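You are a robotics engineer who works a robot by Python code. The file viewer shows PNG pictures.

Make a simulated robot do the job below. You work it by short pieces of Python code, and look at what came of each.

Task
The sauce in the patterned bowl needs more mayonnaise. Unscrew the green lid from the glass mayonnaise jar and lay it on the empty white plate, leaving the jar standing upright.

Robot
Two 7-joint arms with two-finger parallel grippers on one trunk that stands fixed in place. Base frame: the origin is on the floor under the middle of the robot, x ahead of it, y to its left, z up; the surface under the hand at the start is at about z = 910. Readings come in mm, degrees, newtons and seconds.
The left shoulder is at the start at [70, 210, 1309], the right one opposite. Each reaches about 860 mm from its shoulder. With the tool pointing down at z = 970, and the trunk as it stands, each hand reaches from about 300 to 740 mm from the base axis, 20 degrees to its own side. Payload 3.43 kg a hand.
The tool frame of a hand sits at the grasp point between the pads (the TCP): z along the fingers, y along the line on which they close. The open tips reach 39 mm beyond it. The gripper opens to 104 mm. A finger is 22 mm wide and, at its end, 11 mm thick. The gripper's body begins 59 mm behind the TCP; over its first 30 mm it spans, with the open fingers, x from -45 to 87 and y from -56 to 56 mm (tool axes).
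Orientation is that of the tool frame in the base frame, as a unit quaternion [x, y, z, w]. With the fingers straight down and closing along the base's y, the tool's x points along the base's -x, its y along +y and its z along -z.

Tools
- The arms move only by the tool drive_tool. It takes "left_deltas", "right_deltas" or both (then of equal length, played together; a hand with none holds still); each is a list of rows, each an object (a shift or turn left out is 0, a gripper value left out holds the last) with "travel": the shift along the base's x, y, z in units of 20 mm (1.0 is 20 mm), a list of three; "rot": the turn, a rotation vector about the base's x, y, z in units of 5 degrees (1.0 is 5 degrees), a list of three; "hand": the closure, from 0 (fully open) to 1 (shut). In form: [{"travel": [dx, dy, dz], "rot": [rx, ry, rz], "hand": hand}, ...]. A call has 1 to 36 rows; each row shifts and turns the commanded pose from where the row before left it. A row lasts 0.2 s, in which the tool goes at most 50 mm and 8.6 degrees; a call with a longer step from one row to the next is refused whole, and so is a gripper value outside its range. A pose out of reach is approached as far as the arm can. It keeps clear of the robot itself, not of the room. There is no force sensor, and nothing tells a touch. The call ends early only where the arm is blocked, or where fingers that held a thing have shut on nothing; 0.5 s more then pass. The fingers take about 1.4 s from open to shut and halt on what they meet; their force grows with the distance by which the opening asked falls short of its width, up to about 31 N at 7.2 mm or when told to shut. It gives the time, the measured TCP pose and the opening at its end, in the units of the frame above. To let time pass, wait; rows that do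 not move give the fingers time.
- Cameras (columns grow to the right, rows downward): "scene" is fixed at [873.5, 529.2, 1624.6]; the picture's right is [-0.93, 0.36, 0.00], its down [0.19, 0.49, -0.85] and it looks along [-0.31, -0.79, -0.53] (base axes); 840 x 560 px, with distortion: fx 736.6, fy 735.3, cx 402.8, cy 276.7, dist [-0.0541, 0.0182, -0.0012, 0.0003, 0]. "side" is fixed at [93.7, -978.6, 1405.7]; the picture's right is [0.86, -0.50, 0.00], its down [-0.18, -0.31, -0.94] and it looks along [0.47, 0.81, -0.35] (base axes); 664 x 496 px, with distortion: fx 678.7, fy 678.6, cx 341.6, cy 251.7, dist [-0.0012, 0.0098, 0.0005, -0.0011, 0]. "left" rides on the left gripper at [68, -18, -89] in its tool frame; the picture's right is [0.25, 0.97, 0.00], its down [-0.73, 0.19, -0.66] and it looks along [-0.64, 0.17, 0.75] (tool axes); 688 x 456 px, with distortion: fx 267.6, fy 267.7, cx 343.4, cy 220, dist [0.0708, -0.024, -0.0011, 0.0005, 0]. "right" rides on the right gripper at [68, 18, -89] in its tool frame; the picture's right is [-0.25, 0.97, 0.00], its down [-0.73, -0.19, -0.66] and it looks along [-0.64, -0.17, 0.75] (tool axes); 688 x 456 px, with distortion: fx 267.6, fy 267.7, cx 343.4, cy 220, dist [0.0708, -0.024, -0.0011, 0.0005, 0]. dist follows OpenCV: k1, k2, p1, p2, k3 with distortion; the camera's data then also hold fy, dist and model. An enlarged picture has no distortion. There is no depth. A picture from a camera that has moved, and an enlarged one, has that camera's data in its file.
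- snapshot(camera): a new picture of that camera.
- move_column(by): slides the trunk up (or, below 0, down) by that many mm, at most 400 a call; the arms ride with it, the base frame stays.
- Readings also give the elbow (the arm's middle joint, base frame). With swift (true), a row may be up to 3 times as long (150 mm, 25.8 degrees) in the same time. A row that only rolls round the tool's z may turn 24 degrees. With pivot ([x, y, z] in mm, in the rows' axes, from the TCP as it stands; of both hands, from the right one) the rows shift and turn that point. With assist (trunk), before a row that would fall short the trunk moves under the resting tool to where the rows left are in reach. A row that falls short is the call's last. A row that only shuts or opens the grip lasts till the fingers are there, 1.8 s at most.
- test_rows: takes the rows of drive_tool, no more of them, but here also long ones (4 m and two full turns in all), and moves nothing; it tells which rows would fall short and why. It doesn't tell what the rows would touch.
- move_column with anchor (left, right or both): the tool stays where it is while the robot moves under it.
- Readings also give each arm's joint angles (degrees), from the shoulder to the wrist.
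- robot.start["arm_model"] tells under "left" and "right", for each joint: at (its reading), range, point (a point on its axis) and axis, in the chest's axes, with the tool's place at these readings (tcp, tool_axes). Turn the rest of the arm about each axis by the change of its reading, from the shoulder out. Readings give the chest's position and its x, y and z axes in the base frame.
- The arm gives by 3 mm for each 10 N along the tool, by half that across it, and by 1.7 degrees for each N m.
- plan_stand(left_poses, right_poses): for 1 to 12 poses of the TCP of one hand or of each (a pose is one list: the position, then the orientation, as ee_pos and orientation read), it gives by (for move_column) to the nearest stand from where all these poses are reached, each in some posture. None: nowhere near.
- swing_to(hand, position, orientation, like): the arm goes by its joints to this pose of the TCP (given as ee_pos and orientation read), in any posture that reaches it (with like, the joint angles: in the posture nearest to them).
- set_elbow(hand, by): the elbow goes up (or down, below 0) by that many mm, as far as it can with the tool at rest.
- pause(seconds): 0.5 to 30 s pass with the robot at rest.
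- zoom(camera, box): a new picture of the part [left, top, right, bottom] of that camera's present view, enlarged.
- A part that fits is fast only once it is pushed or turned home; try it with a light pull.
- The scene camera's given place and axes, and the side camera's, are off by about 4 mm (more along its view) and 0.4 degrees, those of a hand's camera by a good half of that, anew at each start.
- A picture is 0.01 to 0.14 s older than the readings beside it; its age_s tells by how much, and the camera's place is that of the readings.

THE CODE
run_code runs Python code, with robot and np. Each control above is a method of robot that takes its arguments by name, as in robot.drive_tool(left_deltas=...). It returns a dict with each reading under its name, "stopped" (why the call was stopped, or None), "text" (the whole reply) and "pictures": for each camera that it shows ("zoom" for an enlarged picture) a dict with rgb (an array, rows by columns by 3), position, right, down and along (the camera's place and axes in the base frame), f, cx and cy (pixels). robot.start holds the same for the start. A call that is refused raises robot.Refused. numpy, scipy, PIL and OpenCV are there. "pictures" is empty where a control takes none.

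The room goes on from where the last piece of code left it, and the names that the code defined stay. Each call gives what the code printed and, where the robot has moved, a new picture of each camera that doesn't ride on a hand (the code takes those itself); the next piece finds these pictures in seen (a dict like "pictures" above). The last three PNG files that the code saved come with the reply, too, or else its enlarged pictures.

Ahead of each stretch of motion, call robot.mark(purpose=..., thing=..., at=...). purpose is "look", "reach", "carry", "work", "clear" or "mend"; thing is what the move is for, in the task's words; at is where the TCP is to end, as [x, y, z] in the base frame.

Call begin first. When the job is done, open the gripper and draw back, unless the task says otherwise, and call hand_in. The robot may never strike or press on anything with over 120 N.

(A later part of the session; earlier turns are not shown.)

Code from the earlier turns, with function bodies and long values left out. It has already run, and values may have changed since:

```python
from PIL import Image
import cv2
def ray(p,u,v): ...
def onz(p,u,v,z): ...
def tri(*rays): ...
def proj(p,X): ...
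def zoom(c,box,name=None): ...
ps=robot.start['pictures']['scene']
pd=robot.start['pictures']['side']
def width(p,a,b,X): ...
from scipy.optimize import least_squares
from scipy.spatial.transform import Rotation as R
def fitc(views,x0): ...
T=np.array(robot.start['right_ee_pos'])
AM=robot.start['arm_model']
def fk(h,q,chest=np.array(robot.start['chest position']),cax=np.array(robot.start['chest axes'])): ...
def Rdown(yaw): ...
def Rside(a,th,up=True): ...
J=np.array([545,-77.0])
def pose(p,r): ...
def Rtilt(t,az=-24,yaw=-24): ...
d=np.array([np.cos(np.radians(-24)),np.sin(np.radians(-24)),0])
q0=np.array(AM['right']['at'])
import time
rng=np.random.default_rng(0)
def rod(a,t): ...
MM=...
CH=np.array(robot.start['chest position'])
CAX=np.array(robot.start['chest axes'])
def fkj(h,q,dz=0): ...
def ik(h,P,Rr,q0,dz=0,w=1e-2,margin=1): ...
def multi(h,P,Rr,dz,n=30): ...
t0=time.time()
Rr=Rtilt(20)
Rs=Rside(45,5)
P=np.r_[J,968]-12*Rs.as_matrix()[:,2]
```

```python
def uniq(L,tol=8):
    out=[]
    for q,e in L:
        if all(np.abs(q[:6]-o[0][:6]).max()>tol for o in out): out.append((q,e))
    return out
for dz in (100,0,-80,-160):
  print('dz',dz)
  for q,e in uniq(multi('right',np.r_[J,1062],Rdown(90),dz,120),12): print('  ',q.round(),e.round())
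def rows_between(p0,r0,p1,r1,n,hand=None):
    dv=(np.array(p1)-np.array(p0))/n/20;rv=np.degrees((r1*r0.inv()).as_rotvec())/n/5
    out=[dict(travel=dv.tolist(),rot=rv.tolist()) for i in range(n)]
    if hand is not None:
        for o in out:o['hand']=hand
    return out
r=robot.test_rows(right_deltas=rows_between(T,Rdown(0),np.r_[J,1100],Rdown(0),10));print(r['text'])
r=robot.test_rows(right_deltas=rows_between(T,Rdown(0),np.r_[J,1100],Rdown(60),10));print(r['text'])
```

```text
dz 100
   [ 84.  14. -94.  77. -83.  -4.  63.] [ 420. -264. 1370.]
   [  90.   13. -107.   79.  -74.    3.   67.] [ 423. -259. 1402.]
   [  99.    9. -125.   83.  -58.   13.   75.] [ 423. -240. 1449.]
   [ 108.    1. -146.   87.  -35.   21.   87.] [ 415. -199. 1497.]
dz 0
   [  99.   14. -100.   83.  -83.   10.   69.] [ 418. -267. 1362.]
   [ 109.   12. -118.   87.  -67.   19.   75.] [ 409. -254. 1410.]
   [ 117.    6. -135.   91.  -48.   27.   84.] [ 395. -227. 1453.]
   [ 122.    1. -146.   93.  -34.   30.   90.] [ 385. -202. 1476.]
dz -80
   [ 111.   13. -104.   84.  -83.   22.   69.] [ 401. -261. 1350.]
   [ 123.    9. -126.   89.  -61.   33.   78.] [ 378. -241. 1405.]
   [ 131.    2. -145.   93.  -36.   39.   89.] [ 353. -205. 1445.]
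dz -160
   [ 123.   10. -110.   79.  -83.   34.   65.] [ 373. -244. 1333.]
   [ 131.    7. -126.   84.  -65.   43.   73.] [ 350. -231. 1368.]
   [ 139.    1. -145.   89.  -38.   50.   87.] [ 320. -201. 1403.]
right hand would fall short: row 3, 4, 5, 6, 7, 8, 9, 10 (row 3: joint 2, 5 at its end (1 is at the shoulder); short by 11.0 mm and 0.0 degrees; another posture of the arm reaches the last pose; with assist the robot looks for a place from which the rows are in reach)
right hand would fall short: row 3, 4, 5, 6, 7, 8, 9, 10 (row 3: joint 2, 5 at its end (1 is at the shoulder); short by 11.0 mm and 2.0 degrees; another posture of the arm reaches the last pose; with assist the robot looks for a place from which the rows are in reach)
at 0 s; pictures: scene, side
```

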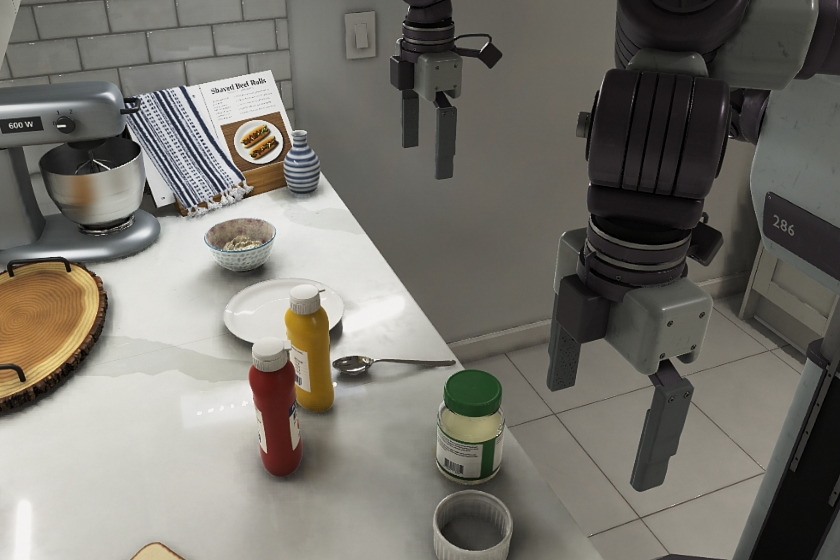

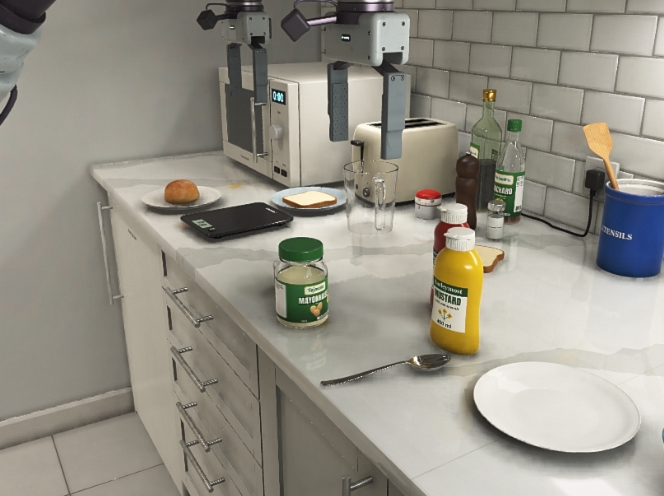

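```python
def Rlean(yaw,t): return Rdown(yaw)*R.from_euler('y',t,degrees=True)
print(Rlean(0,15).as_matrix().round(2))
LC=np.r_[J,1030]
def ikc(h,P,Rr,q0,dz,n=8):
    # stay near q0
    return ik(h,P,Rr,q0,dz,w=2e-3,margin=1)
for dz in (0,-100,-150,-200):
    print('dz',dz)
    q=np.array([125,8,-128,85,-60,35,160.])
    for yaw in range(0,361,30):
        Rr=Rlean(yaw,15);P=LC-35*Rr.as_matrix()[:,2]
        q[6]=160-yaw if yaw<320 else -160
        q,e,pts=ikc('right',P,Rr,q,dz);print(yaw,q.round(),round(e,1),pts[3].round())
print('plate')
for dz in (-100,-125,-150,-175,-200):
  for off in (0,10,20):
    Rr=Rlean(156,15);P=np.array([691,-483,926.])-off*d-35*Rr.as_matrix()[:,2]
    q,e,pts=ikc('right',P,Rr,[105,30,-120,40,-60,10,-50],dz);print(dz,off,q.round(),round(e,1),pts[3].round())
```

```text
[[-0.97  0.   -0.26]
 [ 0.    1.    0.  ]
 [ 0.26  0.   -0.97]]
dz 0
0 [ 111.    0. -136.   68.  -60.   49.  157.] 0.0 [ 410. -190. 1415.]
30 [ 111.   -5. -138.   67.  -64.   48.  127.] 0.0 [ 406. -156. 1415.]
60 [ 113.   -7. -137.   72.  -65.   41.  102.] 0.0 [ 401. -145. 1425.]
90 [ 115.   -5. -134.   81.  -64.   29.   80.] 0.0 [ 398. -154. 1438.]
120 [ 116.   -1. -130.   92.  -63.   17.   57.] 0.0 [ 397. -180. 1447.]
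150 [ 115.    6. -126.  100.  -61.    7.   31.] 0.0 [ 399. -220. 1446.]
180 [ 114.   14. -122.  105.  -59.    1.   -0.] 0.0 [ 398. -267. 1436.]
210 [ 111.   21. -119.  106.  -56.    1.  -36.] 0.0 [ 393. -311. 1419.]
240 [ 109.   25. -116.  101.  -54.    9.  -72.] 0.0 [ 391. -333. 1403.]
270 [ 107.   24. -115.   93.  -56.   19. -107.] 0.0 [ 395. -328. 1394.]
300 [ 107.   18. -117.   83.  -60.   30. -142.] 0.0 [ 405. -296. 1394.]
330 [ 111.    9. -131.   75.  -55.   44. -171.] 0.0 [ 409. -239. 1415.]
360 [ 120.    1. -146.   86.  -32.   43. -171.] 48.0 [ 390. -197. 1465.]
dz -100
0 [ 122.   -2. -139.   67.  -64.   62.  152.] 0.0 [ 383. -176. 1377.]
30 [ 123.   -8. -143.   66.  -66.   61.  122.] 0.0 [ 376. -141. 1378.]
60 [ 125.   -9. -141.   72.  -65.   54.   99.] 0.0 [ 367. -133. 1391.]
90 [ 128.   -7. -137.   82.  -63.   43.   77.] 0.0 [ 359. -146. 1408.]
120 [ 130.   -2. -131.   92.  -62.   31.   55.] 0.0 [ 355. -176. 1420.]
150 [ 130.    5. -127.  100.  -60.   21.   30.] 0.0 [ 355. -218. 1422.]
180 [ 128.   13. -123.  105.  -58.   15.   -0.] 0.0 [ 356. -266. 1413.]
210 [ 125.   20. -120.  106.  -56.   15.  -34.] 0.0 [ 357. -307. 1395.]
240 [ 122.   24. -117.  101.  -56.   22.  -69.] 0.0 [ 361. -328. 1377.]
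270 [ 120.   23. -117.   93.  -58.   32. -105.] 0.0 [ 370. -322. 1366.]
300 [ 119.   17. -120.   82.  -62.   42. -141.] 0.0 [ 381. -287. 1365.]
330 [ 123.    7. -134.   75.  -56.   56. -171.] 0.0 [ 380. -229. 1383.]
360 [ 131.    2. -146.   86.  -31.   54. -171.] 46.7 [ 355. -203. 1423.]
dz -150
0 [ 127.   -5. -145.   64.  -63.   71.  150.] 0.0 [ 364. -159. 1354.]
30 [ 125.  -12. -146.   56.  -81.   69.  105.] 0.0 [ 367. -117. 1333.]
60 [ 129.  -11. -142.   66.  -74.   60.   89.] 0.0 [ 353. -121. 1356.]
90 [ 132.   -8. -136.   78.  -69.   48.   71.] 0.0 [ 343. -141. 1378.]
120 [ 134.   -2. -130.   89.  -66.   37.   50.] 0.0 [ 337. -175. 1393.]
150 [ 135.    6. -125.   97.  -63.   27.   26.] 0.0 [ 335. -219. 1397.]
180 [ 133.   13. -121.  103.  -61.   22.   -3.] 0.0 [ 337. -267. 1388.]
210 [ 130.   20. -118.  103.  -59.   22.  -35.] 0.0 [ 340. -306. 1371.]
240 [ 127.   23. -116.   98.  -59.   28.  -70.] 0.0 [ 346. -325. 1353.]
270 [ 125.   22. -116.   90.  -62.   38. -106.] 0.0 [ 356. -315. 1343.]
300 [ 124.   15. -121.   79.  -65.   49. -143.] 0.0 [ 367. -277. 1344.]
330 [ 129.    4. -139.   73.  -54.   64. -171.] 0.0 [ 361. -216. 1364.]
360 [ 136.    2. -146.   85.  -30.   60. -171.] 48.7 [ 337. -206. 1396.]
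dz -200
0 [ 130.   -8. -146.   58.  -76.   76.  136.] 8.2 [ 353. -145. 1316.]
30 [ 130.  -12. -146.   57.  -83.   72.  103.] 12.1 [ 348. -120. 1313.]
60 [ 132.  -15. -146.   58.  -83.   67.   75.] 3.8 [ 340. -102. 1316.]
90 [ 136.  -10. -138.   71.  -74.   56.   62.] 0.0 [ 325. -127. 1344.]
120 [ 139.   -3. -131.   84.  -69.   44.   44.] 0.0 [ 316. -167. 1363.]
150 [ 140.    5. -125.   93.  -65.   34.   22.] 0.0 [ 313. -214. 1370.]
180 [ 139.   13. -121.   99.  -62.   29.   -6.] 0.0 [ 315. -262. 1363.]
210 [ 136.   19. -118.   99.  -61.   29.  -38.] 0.0 [ 320. -300. 1347.]
240 [ 133.   22. -116.   94.  -61.   35.  -72.] 0.0 [ 329. -316. 1330.]
270 [ 131.   20. -117.   85.  -64.   45. -109.] 0.0 [ 340. -303. 1322.]
300 [ 131.   12. -126.   74.  -66.   58. -146.] 0.0 [ 349. -258. 1325.]
330 [ 134.    1. -145.   69.  -51.   74. -171.] 0.0 [ 342. -198. 1339.]
360 [ 140.    3. -146.   82.  -29.   66. -171.] 52.3 [ 319. -209. 1364.]
plate
-100 0 [  98.   28. -134.   26.  -61.   32.  -57.] 0.0 [ 393. -357. 1233.]
-100 10 [  99.   32. -126.   34.  -64.   23.  -57.] 0.0 [ 381. -379. 1243.]
-100 20 [ 101.   36. -123.   42.  -65.   17.  -55.] 0.0 [ 370. -397. 1250.]
-125 0 [ 101.   28. -137.   26.  -62.   34.  -57.] 0.0 [ 393. -355. 1223.]
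-125 10 [ 102.   32. -128.   34.  -66.   25.  -58.] 0.0 [ 381. -376. 1233.]
-125 20 [ 103.   35. -123.   41.  -67.   19.  -56.] 0.0 [ 369. -394. 1239.]
-150 0 [ 104.   27. -141.   27.  -62.   38.  -56.] 0.0 [ 391. -353. 1214.]
-150 10 [ 105.   31. -130.   32.  -68.   27.  -59.] 0.0 [ 382. -370. 1221.]
-150 20 [ 106.   34. -125.   40.  -70.   20.  -58.] 0.0 [ 370. -389. 1227.]
-175 0 [ 106.   26. -146.   27.  -62.   42.  -55.] 0.0 [ 391. -348. 1203.]
-175 10 [ 107.   29. -134.   31.  -69.   32.  -59.] 0.0 [ 383. -362. 1209.]
-175 20 [ 108.   33. -127.   37.  -72.   23.  -59.] 0.0 [ 371. -382. 1215.]
-200 0 [ 107.   24. -146.   22.  -66.   45.  -59.] 2.4 [ 394. -339. 1183.]
-200 10 [ 109.   27. -140.   28.  -69.   38.  -59.] 0.0 [ 384. -353. 1196.]
-200 20 [ 111.   31. -130.   34.  -73.   27.  -60.] 0.0 [ 373. -372. 1203.]
at 0 s; pictures: none, as the robot has not moved
```

```python
def path(h,qa,qb,dz=0,n=11):
    a0=fkj(h,qa,dz)[0];a1=fkj(h,qb,dz)[0];u=(a1-a0)/np.linalg.norm(a1-a0)
    for s in np.linspace(0,1,n):
        a,b,P,_=fkj(h,qa+s*(qb-qa),dz);v=a-a0;t=np.clip(v@u,0,np.linalg.norm(a1-a0))
        print(round(s,1),a.round(),'z',b[:,2].round(2),'x',b[:,0].round(2),'elbow',P[3].round(),'dev',round(np.linalg.norm(v-t*u)))
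Rr=Rlean(-10,16)
q,e,pts=ikc('right',np.r_[J+[10,0],1230],Rr,[125,0,-136,66,-70,65,155],0);print(q.round(),e)
path('right',MM['right']['at'],q)
for a in (35,45,55):
  Rs=Rside(a,4);P=np.r_[J,968]-12*Rs.as_matrix()[:,2]
  print(a)
  for q,e in uniq(multi('left',P,Rs,-100,40),12): print(q.round(),e.round())
Rs=Rside(45,4);P=np.r_[J,1068]-110*Rs.as_matrix()[:,2]
q,e,pts=ikc('left',P,Rs,[60,30,-100,125,30,-40,-125],0);print(q.round(),e)
path('left',MM['left']['at'],q)
```

```text
[ 127.   -5. -145.   60.  -68.   75.  154.] 0.00026856116744445485
0.0 [ 512. -313. 1275.] z [ 0.01  0.   -1.  ] x [-1.    0.   -0.01] elbow [ 280. -389. 1534.] dev 0
0.1 [ 460. -450. 1294.] z [ 0.12  0.15 -0.98] x [-0.92  0.4  -0.05] elbow [ 188. -468. 1524.] dev 148
0.2 [ 401. -527. 1249.] z [ 0.22  0.36 -0.9 ] x [-0.76  0.65  0.07] elbow [ 116. -527. 1464.] dev 243
0.3 [ 375. -533. 1165.] z [ 0.29  0.6  -0.74] x [-0.66  0.69  0.3 ] elbow [  88. -559. 1374.] dev 282
0.4 [ 395. -473. 1086.] z [ 0.26  0.81 -0.53] x [-0.65  0.56  0.52] elbow [ 113. -562. 1284.] dev 274
0.5 [ 439. -368. 1045.] z [ 0.11  0.93 -0.34] x [-0.68  0.32  0.66] elbow [ 182. -536. 1222.] dev 248
0.6 [ 476. -250. 1045.] z [-0.13  0.96 -0.25] x [-0.71  0.08  0.7 ] elbow [ 272. -485. 1209.] dev 221
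0.7 [ 495. -149. 1069.] z [-0.38  0.87 -0.32] x [-0.71 -0.06  0.7 ] elbow [ 354. -415. 1247.] dev 179
0.8 [ 505.  -87. 1101.] z [-0.53  0.67 -0.52] x [-0.74 -0.07  0.66] elbow [ 404. -333. 1324.] dev 139
0.9 [ 525.  -67. 1147.] z [-0.5   0.38 -0.78] x [-0.84  0.03  0.55] elbow [ 407. -246. 1418.] dev 89
1.0 [ 555.  -77. 1230.] z [-0.27  0.05 -0.96] x [-0.95  0.17  0.28] elbow [ 365. -159. 1503.] dev 0
35
[   9.    3.  -34.  115.   -2.  -34. -171.] [153. 212. 863.]
[  17.   12.  -48.  114.   10.  -35. -165.] [192. 261. 878.]
[  26.   18.  -62.  114.   22.  -36. -159.] [234. 295. 904.]
[  39.   23.  -80.  114.   36.  -38. -152.] [285. 319. 947.]
[  47.   23.  -92.  113.   44.  -39. -147.] [317. 323. 978.]
[  61.   21. -112.  112.   58.  -43. -140.] [ 362.  313. 1033.]
[  72.   16. -130.  111.   71.  -48. -135.] [ 395.  284. 1082.]
45
[   7.  -11.   -7.  111.  -44.  -33. -167.] [143. 140. 867.]
[  10.    1.  -20.  112.  -30.  -30. -161.] [161. 204. 865.]
[  27.   22.  -54.  113.    1.  -28. -146.] [239. 321. 916.]
[  39.   28.  -73.  113.   16.  -29. -139.] [283. 349. 959.]
[  51.   29.  -91.  112.   28.  -30. -134.] [ 321.  357. 1003.]
[  64.   28. -110.  112.   41.  -32. -127.] [ 359.  348. 1054.]
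[  73.   24. -124.  111.   51.  -35. -123.] [ 385.  329. 1093.]
[  82.   16. -141.  110.   65.  -39. -117.] [ 410.  290. 1139.]
55
[  19.   11.  -26.  108.  -35.  -20. -148.] [208. 266. 886.]
[  33.   27.  -55.  109.   -9.  -17. -136.] [262. 346. 942.]
[  49.   32.  -81.  109.   11.  -17. -128.] [ 311.  374. 1004.]
[  58.   33.  -95.  109.   20.  -18. -123.] [ 336.  375. 1040.]
[  68.   31. -111.  108.   31.  -19. -118.] [ 362.  367. 1079.]
[  80.   25. -131.  107.   47.  -23. -112.] [ 393.  337. 1130.]
[  50.   42. -101.  129.   41.  -29. -143.] 7.279515741033318e-05
0.0 [ 583.  198. 1267.] z [ 0.  0. -1.] x [-1.  0. -0.] elbow [ 351.  275. 1519.] dev 0
0.1 [ 601.  173. 1186.] z [ 0.02 -0.06 -1.  ] x [-0.77  0.63 -0.05] elbow [ 374.  291. 1477.] dev 61
0.2 [ 602.  132. 1113.] z [ 0.03 -0.18 -0.98] x [-0.23  0.95 -0.18] elbow [ 390.  306. 1433.] dev 101
0.3 [ 587.   82. 1055.] z [ 0.05 -0.35 -0.94] x [ 0.35  0.88 -0.31] elbow [ 399.  322. 1387.] dev 117
0.4 [ 560.   29. 1017.] z [ 0.06 -0.53 -0.84] x [ 0.78  0.55 -0.29] elbow [ 401.  337. 1342.] dev 112
0.5 [ 529.  -18. 1003.] z [ 0.08 -0.7  -0.71] x [ 0.98  0.2  -0.08] elbow [ 396.  352. 1297.] dev 98
0.6 [ 501.  -53. 1008.] z [ 0.14 -0.84 -0.53] x [ 0.96 -0.    0.26] elbow [ 385.  367. 1254.] dev 93
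0.7 [ 481.  -70. 1027.] z [ 0.24 -0.91 -0.35] x [ 0.8  -0.02  0.6 ] elbow [ 367.  382. 1214.] dev 87
0.8 [ 471.  -66. 1051.] z [ 0.38 -0.9  -0.19] x [0.54 0.05 0.84] elbow [ 344.  396. 1178.] dev 71
0.9 [ 468.  -41. 1069.] z [ 0.55 -0.83 -0.09] x [0.26 0.07 0.96] elbow [ 317.  410. 1148.] dev 42
1.0 [ 467.    1. 1076.] z [ 0.71 -0.71 -0.07] x [ 0.05 -0.05  1.  ] elbow [ 285.  424. 1122.] dev 0
at 0 s; pictures: none, as the robot has not moved
```

```python
LEAN=16;YAW0=-15
Rr=Rlean(YAW0,LEAN)
Pg=np.r_[J,1030]-40*Rr.as_matrix()[:,2];print(Pg)
Pe=np.r_[Pg[:2],1235]
q,e,pts=ik('right',Pe,Rr,[125,-3,-140,60,-72,72,150],0,w=2e-3,margin=3);print(q.round(),e)
robot.mark(purpose='reach',thing='green lid',at=Pe.tolist())
try:
    r=robot.swing_to(hand='right',position=Pe.tolist(),orientation=Rr.as_quat().tolist(),like=q.tolist());print(r['text']);last=r
except robot.Refused as ex: print('refused',ex)
```

```text
[ 555.64980963  -79.85360789 1068.45046784]
[ 127.   -5. -143.   58.  -74.   74.  153.] 2.4484778985140944e-05
t: 8.0
left_ee_pos: [585.2, 199.3, 1268.0]
left_orientation: [0.001, 1.0, 0.001, -0.001]
left_finger_gap: 103.7
left_joint angles: [129.9, 14.3, -128.5, 66.4, -83.8, 45.2, 131.0]
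left_elbow: [350.1, 275.4, 1517.4]
right_ee_pos: [554.0, -80.1, 1234.5]
right_orientation: [0.13, 0.981, 0.018, -0.14]
right_finger_gap: 103.8
right_joint angles: [126.0, -4.3, -141.1, 57.4, -78.1, 72.7, 150.3]
right_elbow: [369.6, -161.8, 1496.7]
trunk travel left (down, up): [-803.0, 137.0]
chest position: [7.1, -0.4, 1308.4]
chest axes: [[1.0, 0.0, -0.0047], [0.0, 1.0, -0.0004], [0.0047, 0.0004, 1.0]]
at 8 s; pictures: scene, side
```

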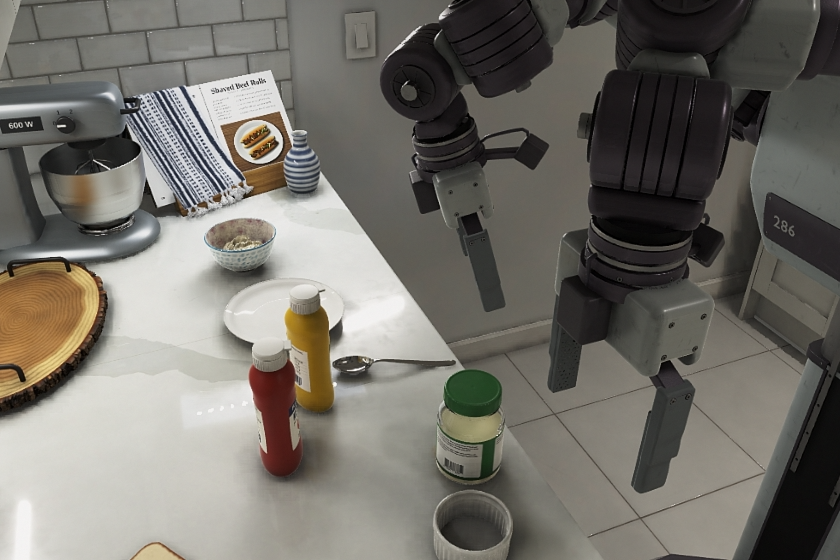

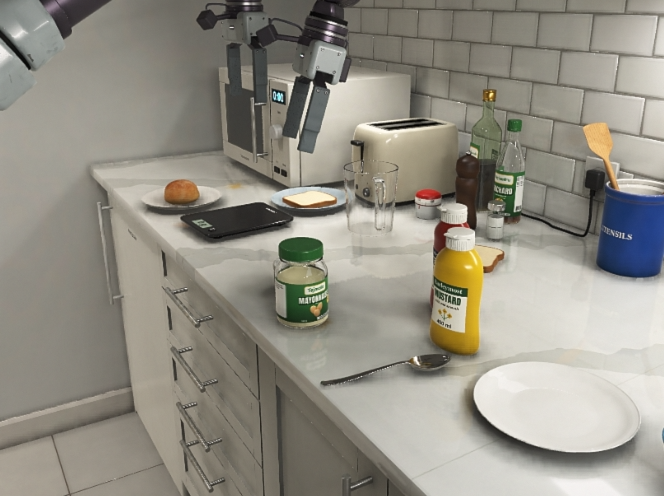

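```python
def snap(c,name=None):
    r=robot.snapshot(camera=c);p=r['pictures'][c];Image.fromarray(p['rgb']).save((name or c)+'.png');return p
p1_right=snap('right');st1=last
def cur(h): return np.array(last[h+'_ee_pos'],float),R.from_quat(last[h+'_orientation'])
def rows_from(poses,hands=None):
    out=[]
    for i in range(1,len(poses)):
        (p0,r0),(p1,r1)=poses[i-1],poses[i]
        o=dict(travel=((np.array(p1)-p0)/20).tolist(),rot=(np.degrees((r1*r0.inv()).as_rotvec())/5).tolist())
        if hands is not None and hands[i-1] is not None:o['hand']=float(hands[i-1])
        out.append(o)
    return out
def mx(rows): return round(max(np.linalg.norm(o['travel'])*20 for o in rows),1),round(max(np.linalg.norm(o['rot'])*5 for o in rows),1)
pl,rl=cur('left')
for a in (40,45):
  Rs=Rside(a,4);Ppre=np.r_[J,968+110]-110*Rs.as_matrix()[:,2]
  qe,e,pts=ikc('left',Ppre,Rs,[60,30,-110,125,40,-40,-135],0);print(a,Ppre,qe.round(),e)
  qa=np.array(last['left_joint angles']);N=36
  poses=[(pl,rl)]
  for s in np.linspace(0,1,N+1)[1:]:
      poses.append((pl+s*(Ppre-pl),R.from_matrix(fkj('left',qa+s*(qe-qa))[1])))
  poses[-1]=(Ppre,Rs)
  rows=rows_from(poses);print(mx(rows),robot.test_rows(left_deltas=rows)['text'])
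  # swing + twist variant
  z0=rl.as_matrix()[:,2];z1=Rs.as_matrix()[:,2];ax=np.cross(z0,z1);ang=np.arctan2(np.linalg.norm(ax),z0@z1);ax/=np.linalg.norm(ax)
  tw=((R.from_rotvec(ax*ang)*rl).inv()*Rs).as_rotvec()[2]
  if tw>0: tw-=2*np.pi
  poses2=[(pl+s*(Ppre-pl),R.from_rotvec(ax*ang*s)*rl*R.from_rotvec([0,0,tw*s])) for s in np.linspace(0,1,31)]
  rows2=rows_from(poses2);print(np.degrees(tw),mx(rows2),robot.test_rows(left_deltas=rows2)['text'])
```

```text
40 [ 460.94037629   -6.46560075 1085.67321211] [  47.   37. -102.  132.   52.  -36. -155.] 0.002076054146061045
(np.float64(8.4), np.float64(11.9)) every row is in reach
-140.12793059845998 (np.float64(10.1), np.float64(5.5)) left hand would fall short: row 5, 6, 7, 8, 9, 10, 11, 12, 13, 14, 15, 16, 17, 18, 19, 20, 21, 22, 23, 24, 25, 26, 27, 28, 29, 30 (row 5: joint 5, 7 at its end (1 is at the shoulder); short by 3.0 mm and 1.0 degrees; another posture of the arm reaches the last pose; with assist the robot looks for a place from which the rows are in reach)
45 [ 467.40772649    0.59227351 1085.67321211] [  57.   41. -109.  130.   47.  -31. -142.] 3.525695048283171e-05
(np.float64(8.2), np.float64(11.2)) every row is in reach
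-135.1147428407732 (np.float64(9.8), np.float64(5.3)) left hand would fall short: row 6, 7, 8, 9, 10, 11, 12, 13, 14, 15, 16, 17, 18, 19, 20, 21, 22, 23, 24, 25, 26, 27, 28, 29 (row 6: joint 5, 7 at its end (1 is at the shoulder); short by 10.0 mm and 5.0 degrees; another posture of the arm reaches the last pose; with assist the robot looks for a place from which the rows are in reach)
at 8 s; pictures: scene, side, right.png
```

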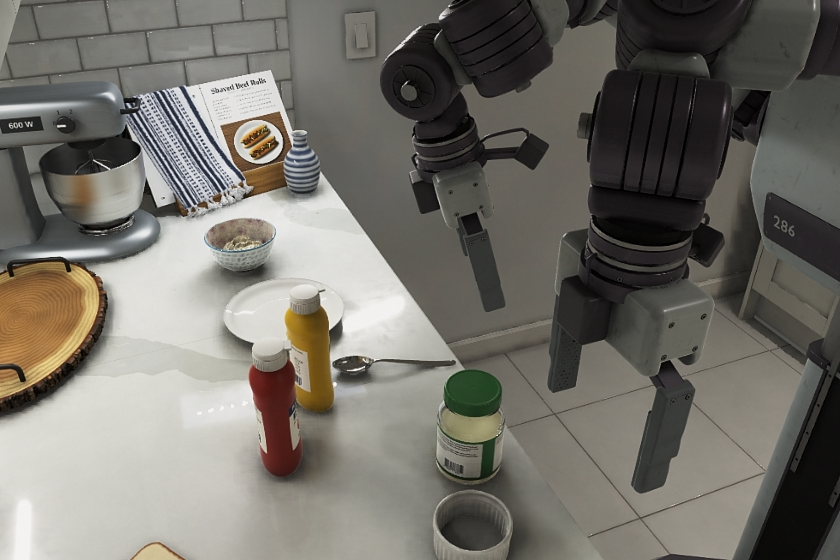

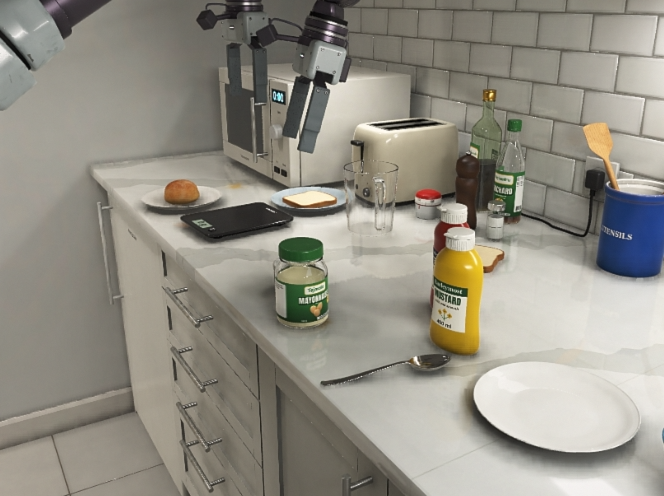

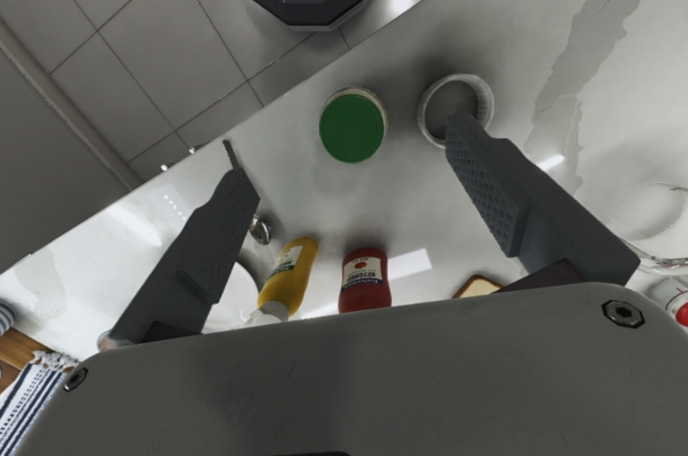

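```python
A_=42
Rs=Rside(A_,4);zs_=Rs.as_matrix()[:,2];Ppre=np.r_[J,968+110]-105*zs_
z0=rl.as_matrix()[:,2];ax=np.cross(z0,zs_);ang=np.arctan2(np.linalg.norm(ax),z0@zs_);ax/=np.linalg.norm(ax)
tw=((R.from_rotvec(ax*ang)*rl).inv()*Rs).as_rotvec()[2]%(2*np.pi)
poses2=[(pl+s*(Ppre-pl),R.from_rotvec(ax*ang*s)*rl*R.from_rotvec([0,0,tw*s])) for s in np.linspace(0,1,31)]
rows2=rows_from(poses2);print(np.degrees(tw),mx(rows2),robot.test_rows(left_deltas=rows2)['text'])
qe,e,pts=ikc('left',Ppre,Rs,[60,30,-110,125,40,-40,-135],0)
ss=np.linspace(0,1,301);Rl=[R.from_matrix(fkj('left',qa+s*(qe-qa))[1]) for s in ss]
cum=np.r_[0,np.cumsum([np.degrees((Rl[i+1]*Rl[i].inv()).magnitude()) for i in range(300)])];print(cum[-1])
poses=[(pl,rl)]
for c in np.linspace(0,cum[-1],37)[1:]:
    s=np.interp(c,cum,ss);poses.append((pl+s*(Ppre-pl),R.from_matrix(fkj('left',qa+s*(qe-qa))[1])))
poses[-1]=(Ppre,Rs)
rows=rows_from(poses);print(mx(rows),robot.test_rows(left_deltas=rows)['text'])
for PP in (poses2,poses):
    q=qa.copy()
    for i,(p,r_) in enumerate(PP):
        q,e,pts=ik('left',p,r_,q,0,w=2e-2,margin=0.1)
        if i%3==0: print(i,q.round(),round(e,1),pts[3].round(),pts[5].round())
```

```text
221.87733790780416 (np.float64(10.0), np.float64(7.9)) every row is in reach
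283.7207679190862
(np.float64(13.8), np.float64(7.9)) every row is in reach
0 [ 130.   13. -130.   65.  -84.   46.  130.] 0.0 [ 352.  270. 1519.] [ 582.  199. 1472.]
3 [ 130.   24. -121.   84.  -72.   35.  126.] 0.0 [ 335.  330. 1515.] [ 548.  198. 1451.]
6 [ 130.   31. -118.   98.  -62.   26.  115.] 0.0 [ 323.  370. 1503.] [ 514.  197. 1426.]
9 [ 129.   36. -117.  109.  -54.   14.  101.] 0.0 [ 315.  397. 1488.] [ 481.  195. 1397.]
12 [ 126.   39. -118.  118.  -46.    2.   83.] 0.0 [ 313.  415. 1471.] [ 450.  192. 1364.]
15 [ 122.   42. -118.  126.  -39.  -12.   61.] 0.0 [ 317.  426. 1448.] [ 421.  187. 1327.]
18 [ 115.   43. -118.  132.  -30.  -27.   34.] 0.0 [ 326.  434. 1415.] [ 394.  180. 1286.]
21 [ 104.   45. -116.  135.  -18.  -41.   -1.] 0.0 [ 335.  442. 1360.] [ 370.  171. 1243.]
24 [  84.   47. -110.  136.    4.  -49.  -52.] 0.0 [ 331.  449. 1271.] [ 349.  159. 1198.]
27 [  62.   44. -102.  135.   30.  -46. -108.] 0.0 [ 311.  435. 1173.] [ 330.  144. 1151.]
30 [  49.   39. -100.  131.   46.  -35. -149.] 0.0 [ 289.  408. 1110.] [ 315.  126. 1103.]
0 [ 130.   13. -130.   65.  -84.   46.  130.] 0.0 [ 352.  270. 1519.] [ 582.  199. 1472.]
3 [ 131.   16. -129.   73.  -77.   44.  115.] 0.0 [ 345.  286. 1523.] [ 571.  192. 1461.]
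6 [ 132.   19. -128.   80.  -70.   43.  100.] 0.0 [ 338.  303. 1525.] [ 560.  189. 1450.]
9 [ 132.   22. -128.   87.  -63.   41.   84.] 0.0 [ 332.  323. 1522.] [ 550.  191. 1437.]
12 [ 132.   26. -128.   92.  -54.   39.   67.] 0.0 [ 327.  346. 1515.] [ 540.  198. 1421.]
15 [ 131.   31. -128.   97.  -46.   36.   49.] 0.0 [ 322.  372. 1502.] [ 530.  209. 1401.]
18 [ 128.   36. -128.  102.  -36.   33.   30.] 0.0 [ 318.  399. 1482.] [ 520.  222. 1375.]
21 [ 124.   41. -128.  106.  -25.   29.   10.] 0.0 [ 314.  426. 1453.] [ 508.  235. 1340.]
24 [ 118.   46. -128.  111.  -13.   23.  -12.] 0.0 [ 311.  449. 1417.] [ 492.  244. 1295.]
27 [ 109.   50. -129.  115.    1.   15.  -36.] 0.0 [ 310.  465. 1373.] [ 467.  245. 1241.]
30 [  97.   50. -128.  120.   17.    2.  -65.] 0.0 [ 315.  468. 1319.] [ 428.  230. 1181.]
33 [  80.   46. -126.  126.   37.  -15. -101.] 0.0 [ 326.  449. 1247.] [ 374.  190. 1129.]
36 [  61.   35. -118.  130.   60.  -35. -148.] 0.0 [ 330.  393. 1148.] [ 315.  126. 1103.]
at 8 s; pictures: scene, side
```

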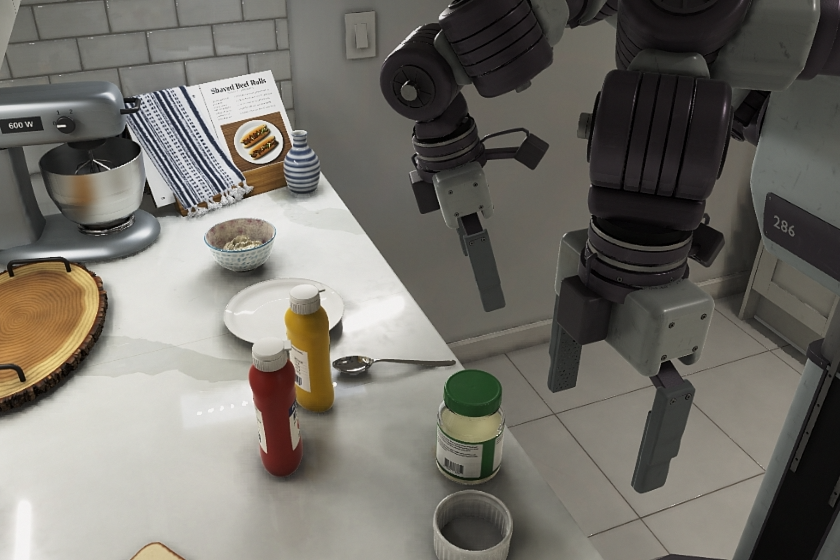

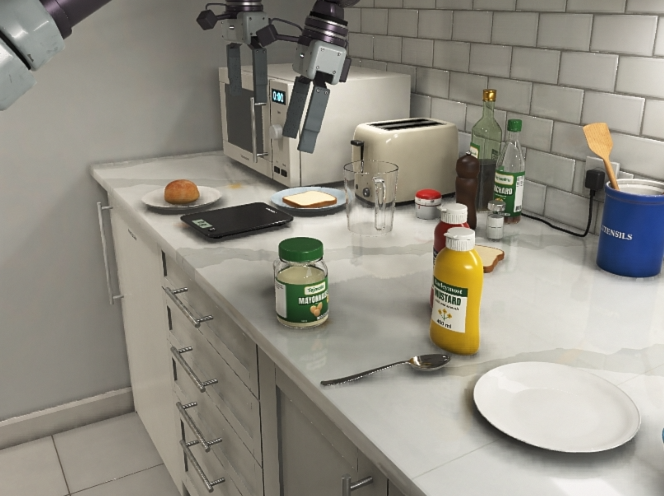

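```python
robot.mark(purpose='reach',thing='glass mayonnaise jar',at=Ppre.tolist())
last=robot.drive_tool(left_deltas=rows2);print(last['stopped']);print(last['text'])
p2_left=snap('left');st2=last
```

```text
None
t: 15.0
left_ee_pos: [465.7, -9.2, 1084.2]
left_orientation: [0.684, -0.261, 0.635, 0.244]
left_finger_gap: 103.7
left_joint angles: [49.8, 37.7, -102.8, 130.6, 48.4, -34.8, -149.8]
left_elbow: [294.9, 404.1, 1108.9]
right_ee_pos: [555.5, -79.0, 1235.4]
right_orientation: [0.13, 0.981, 0.018, -0.14]
right_finger_gap: 103.8
right_joint angles: [125.8, -4.5, -141.5, 57.0, -78.2, 73.0, 149.9]
right_elbow: [372.6, -162.7, 1493.3]
left joints allow a turn about the tool's z of: [20.0, -320.0]
trunk travel left (down, up): [-803.0, 137.0]
chest position: [4.7, 1.2, 1308.5]
chest axes: [[1.0, 0.0, -0.0041], [0.0, 1.0, -0.0008], [0.0041, 0.0008, 1.0]]
at 15 s; pictures: scene, side, left.png
```

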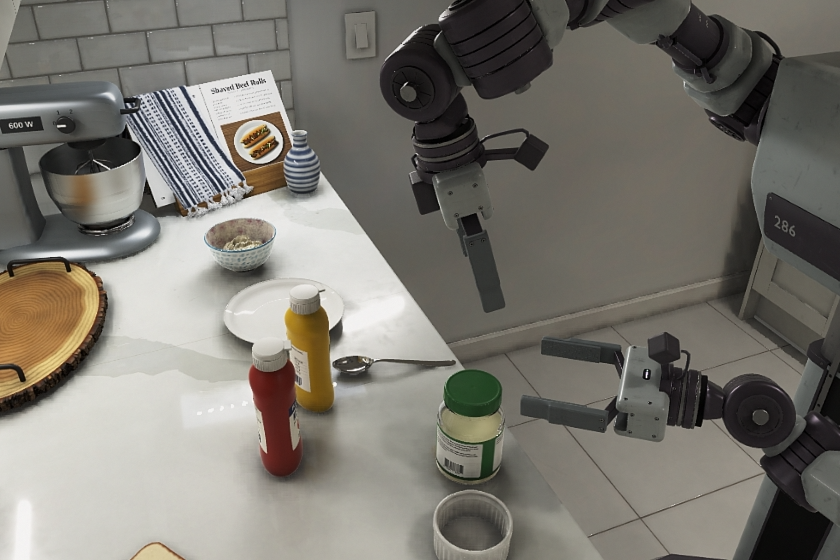

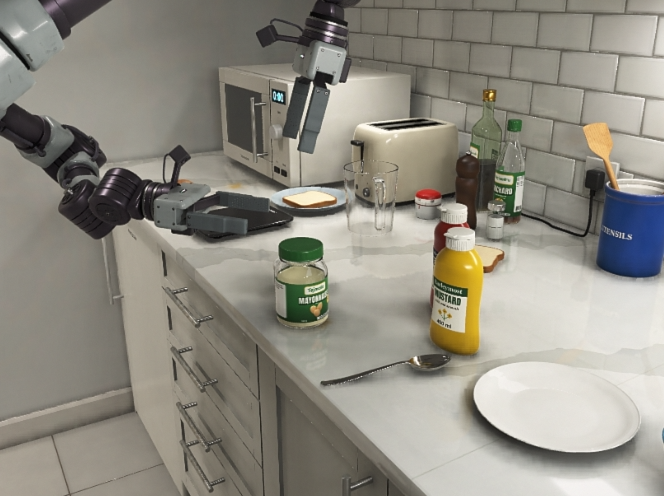

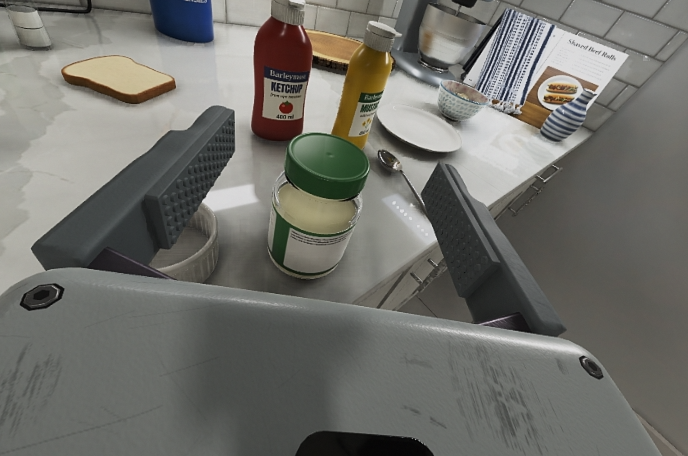

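```python
def zoom_at(c,p,X,rad,name=None):
    uv=proj(p,[X])[0];D=(np.array(X)-p['position'])@p['along'];k=rad*p['f']/D
    H,W=p['rgb'].shape[:2]
    return zoom(c,[int(max(0,uv[0]-k)),int(max(0,uv[1]-k)),int(min(W,uv[0]+k)),int(min(H,uv[1]+k))],name)
def lid_contour(p,X):
    im=cv2.GaussianBlur(p['rgb'],(3,3),0).astype(float)
    m=((im[...,1]>1.35*im[...,0])&(im[...,1]>1.25*im[...,2])&(im[...,1]>18)).astype(np.uint8)
    m=cv2.morphologyEx(m,cv2.MORPH_OPEN,np.ones((5,5),np.uint8))
    m=cv2.morphologyEx(m,cv2.MORPH_CLOSE,np.ones((5,5),np.uint8))
    n,lab=cv2.connectedComponents(m);u,v=proj(p,[X])[0].round().astype(int)
    m=(lab==lab[v,u]).astype(np.uint8)
    c=max(cv2.findContours(m,cv2.RETR_EXTERNAL,cv2.CHAIN_APPROX_NONE)[0],key=len)[:,0,:].astype(float)
    H,W=m.shape;c=c[(c[:,0]>2)&(c[:,1]>2)&(c[:,0]<W-3)&(c[:,1]<H-3)]
    return c[::max(1,len(c)//60)]
th=np.linspace(0,2*np.pi,90,endpoint=False)
def circ(x,y,z,r): return np.c_[x+r*np.cos(th),y+r*np.sin(th),np.full(len(th),z)]
def hull(p,x):
    pts=np.vstack([circ(x[0],x[1],x[2],x[3]-1.5),circ(x[0],x[1],x[2]-1.5,x[3]),circ(x[0],x[1],x[2]-x[4],x[3])])
    return cv2.convexHull(proj(p,pts).astype(np.float32))
def sres(p,c,x):
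    h=hull(p,x);D=np.linalg.norm(x[:3]-p['position'])
    return [cv2.pointPolygonTest(h,(float(u),float(v)),True)*D/p['f'] for u,v in c]
def fitlid(V,x0,free):
    x0=np.array(x0,float)
    def res(y):
        x=x0.copy();x[free]+=y-10;return np.concatenate([sres(p,c,x) for p,c in V])
    s=least_squares(res,np.full(len(free),10.),diff_step=1e-2,loss='soft_l1');x=x0.copy();x[free]+=s.x-10
    return x.round(1),round(float(np.sqrt(np.mean(s.fun**2))),2)
p2_right=robot.snapshot(camera='right')['pictures']['right']
X0=np.array([545,-77,1036.])
Z={'scene':zoom_at('scene',ps,X0,70),'side':zoom_at('side',pd,X0,70),'left':zoom_at('left',p2_left,X0-[0,0,20],65),'right':zoom_at('right',p2_right,X0,60)}
V={k:(p,lid_contour(p,X0)) for k,p in Z.items()}
x0=[545,-77,1038,35.3,19]
xa,e=fitlid(list(V.values()),x0,[0,1,2,3,4]);print(xa,e)
print('hands',fitlid([V['left'],V['right']],x0,[0,1,2,3,4]))
for k in V: print(k,fitlid([V[k]],xa,[0,1,3,4]),fitlid([V[k]],xa,[0,1,2,4]))
```

```text
[ 546.   -80.7 1040.3   33.7   17.6] 4.46
hands (array([ 547.4,  -83.4, 1039.5,   34.3,   15.5]), 5.18)
scene (array([ 546.6,  -75.6, 1040.3,   34. ,   17.9]), 0.46) (array([ 549.7,  -69.9, 1045.8,   33.7,   17.7]), 0.45)
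side (array([ 541.6,  -78.9, 1040.3,   34.1,   16.7]), 0.35) (array([ 535.7,  -90.8, 1045.1,   33.7,   16.5]), 0.35)
left (array([ 548.1,  -82.3, 1040.3,   32.7,   18.1]), 7.31) (array([ 547.4,  -81.5, 1040.3,   33.7,   16.1]), 7.41)
right (array([ 547.1,  -83.5, 1040.3,   34.3,    1.5]), 0.48) (array([ 546.7,  -83. , 1045.6,   33.7,    1.5]), 0.47)
at 15 s; pictures: z_side.png, z_left.png, z_right.png
```

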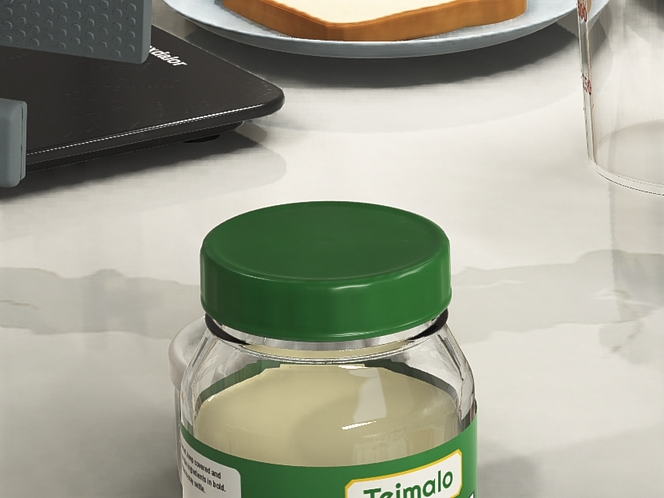

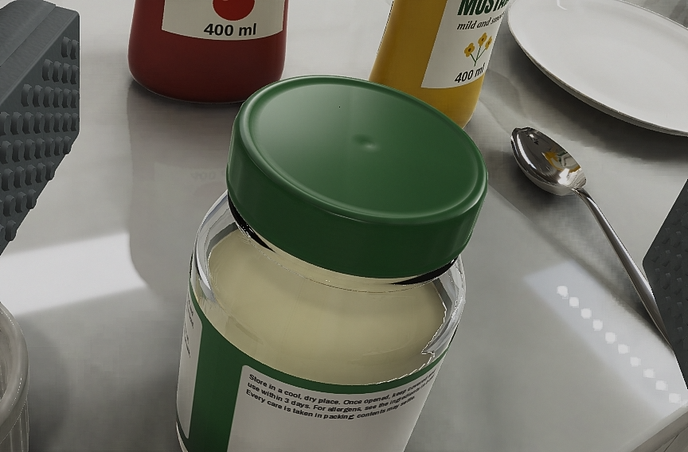

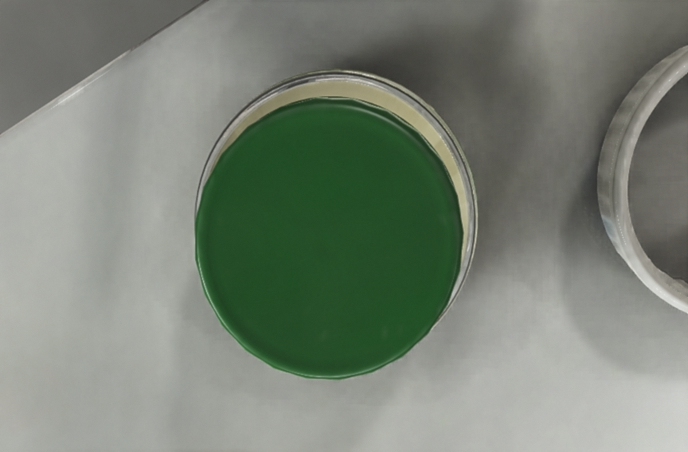

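```python
Z2=Z
robot.mark(purpose='reach',thing='glass mayonnaise jar',at=(Ppre-[0,0,110]).tolist())
last=robot.move_column(by=-110);print(last['stopped']);print(last['text']);st3=last
p3_left=snap('left');p3_right=snap('right')
zl3=zoom('left',[170,0,500,220],'zl3');zr3=zoom('right',[190,60,500,265],'zr3')
```

```text
None
t: 17.0
left_ee_pos: [465.5, -8.8, 974.9]
left_orientation: [0.684, -0.26, 0.636, 0.244]
left_finger_gap: 103.7
left_joint angles: [50.0, 37.6, -103.0, 130.6, 48.7, -34.8, -149.8]
left_elbow: [295.9, 402.2, 999.5]
right_ee_pos: [553.7, -79.7, 1125.2]
right_orientation: [0.131, 0.981, 0.019, -0.14]
right_finger_gap: 103.8
right_joint angles: [125.9, -4.3, -141.4, 57.5, -77.3, 72.8, 150.8]
right_elbow: [366.9, -165.4, 1386.5]
trunk travel left (down, up): [-693.0, 247.0]
chest position: [4.3, 1.0, 1198.1]
chest axes: [[1.0, 0.0, -0.0037], [0.0, 1.0, -0.0007], [0.0037, 0.0007, 1.0]]
at 17 s; pictures: scene, side, right.png, zl3.png, zr3.png
```

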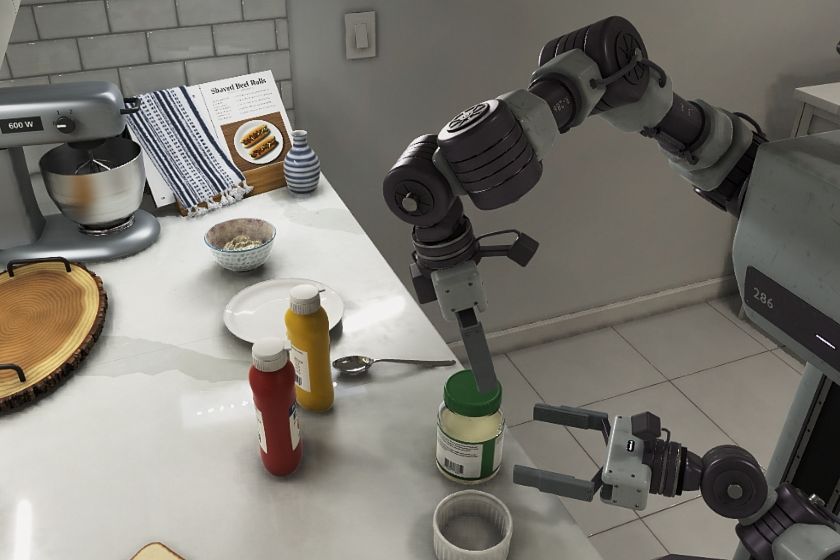

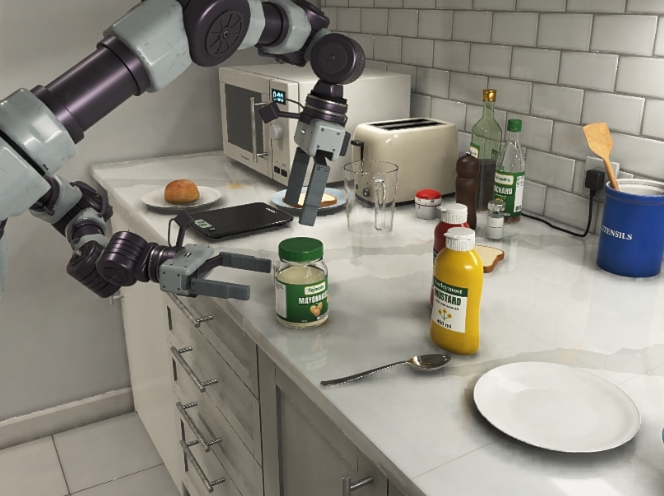

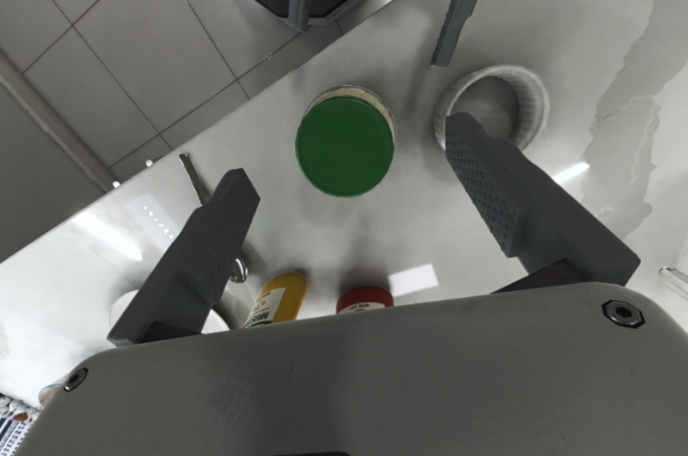

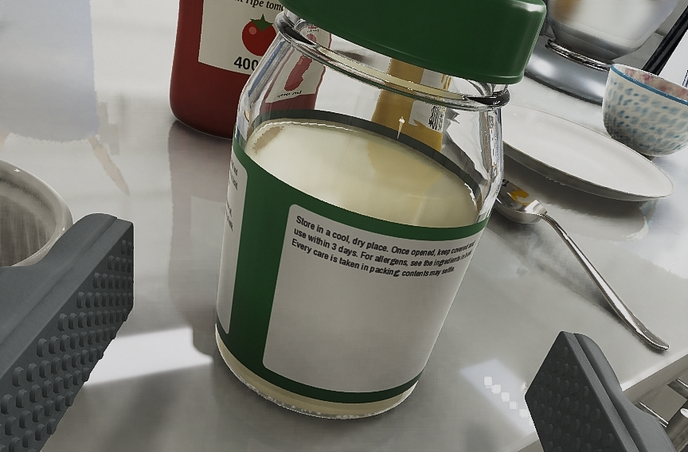

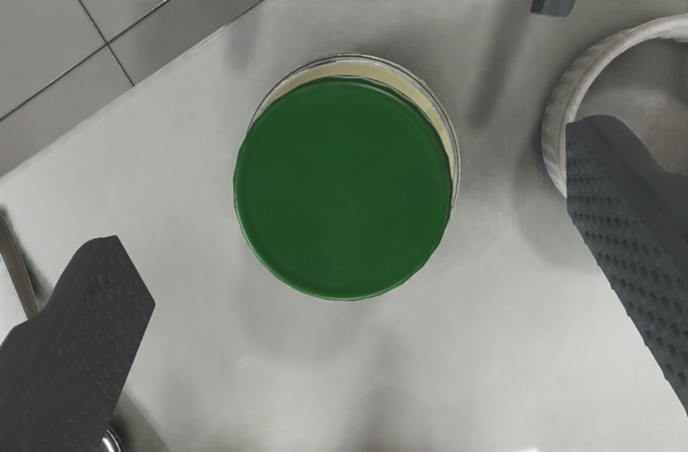

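```python
zs3=zoom('scene',[425,355,625,500],'zs3');zd3=zoom('side',[195,185,385,335],'zd3')
def tips(st,h,ext=39,gap=None,hw=11,th_=0):
    p=np.array(st[h+'_ee_pos']);r=R.from_quat(st[h+'_orientation']);g=(gap or st[h+'_finger_gap'])/2+th_
    return p+r.apply([[hw,-g,ext],[-hw,-g,ext],[hw,g,ext],[-hw,g,ext]])
for nm,p in (('zl3',zl3),('zr3',zr3),('zs3',zs3),('zd3',zd3)):
    for h in ('left','right'):
        print(nm,h,proj(p,tips(st3,h)).round().tolist())
```

```text
zl3 left [[143.0, 231.0], [142.0, 318.0], [563.0, 335.0], [526.0, 403.0]]
zl3 right [[719.0, -267.0], [636.0, -230.0], [272.0, -608.0], [224.0, -493.0]]
zr3 left [[541.0, 5.0], [529.0, 5.0], [251.0, -69.0], [264.0, -62.0]]
zr3 right [[116.0, 223.0], [157.0, 295.0], [562.0, 113.0], [564.0, 205.0]]
zs3 left [[372.0, 411.0], [371.0, 462.0], [444.0, 194.0], [442.0, 244.0]]
zs3 right [[237.0, -111.0], [171.0, -91.0], [305.0, 97.0], [232.0, 118.0]]
zd3 left [[276.0, 257.0], [275.0, 297.0], [211.0, 337.0], [210.0, 379.0]]
zd3 right [[367.0, 128.0], [414.0, 137.0], [324.0, 63.0], [367.0, 72.0]]
at 17 s; pictures: zs3.png, zd3.png
```

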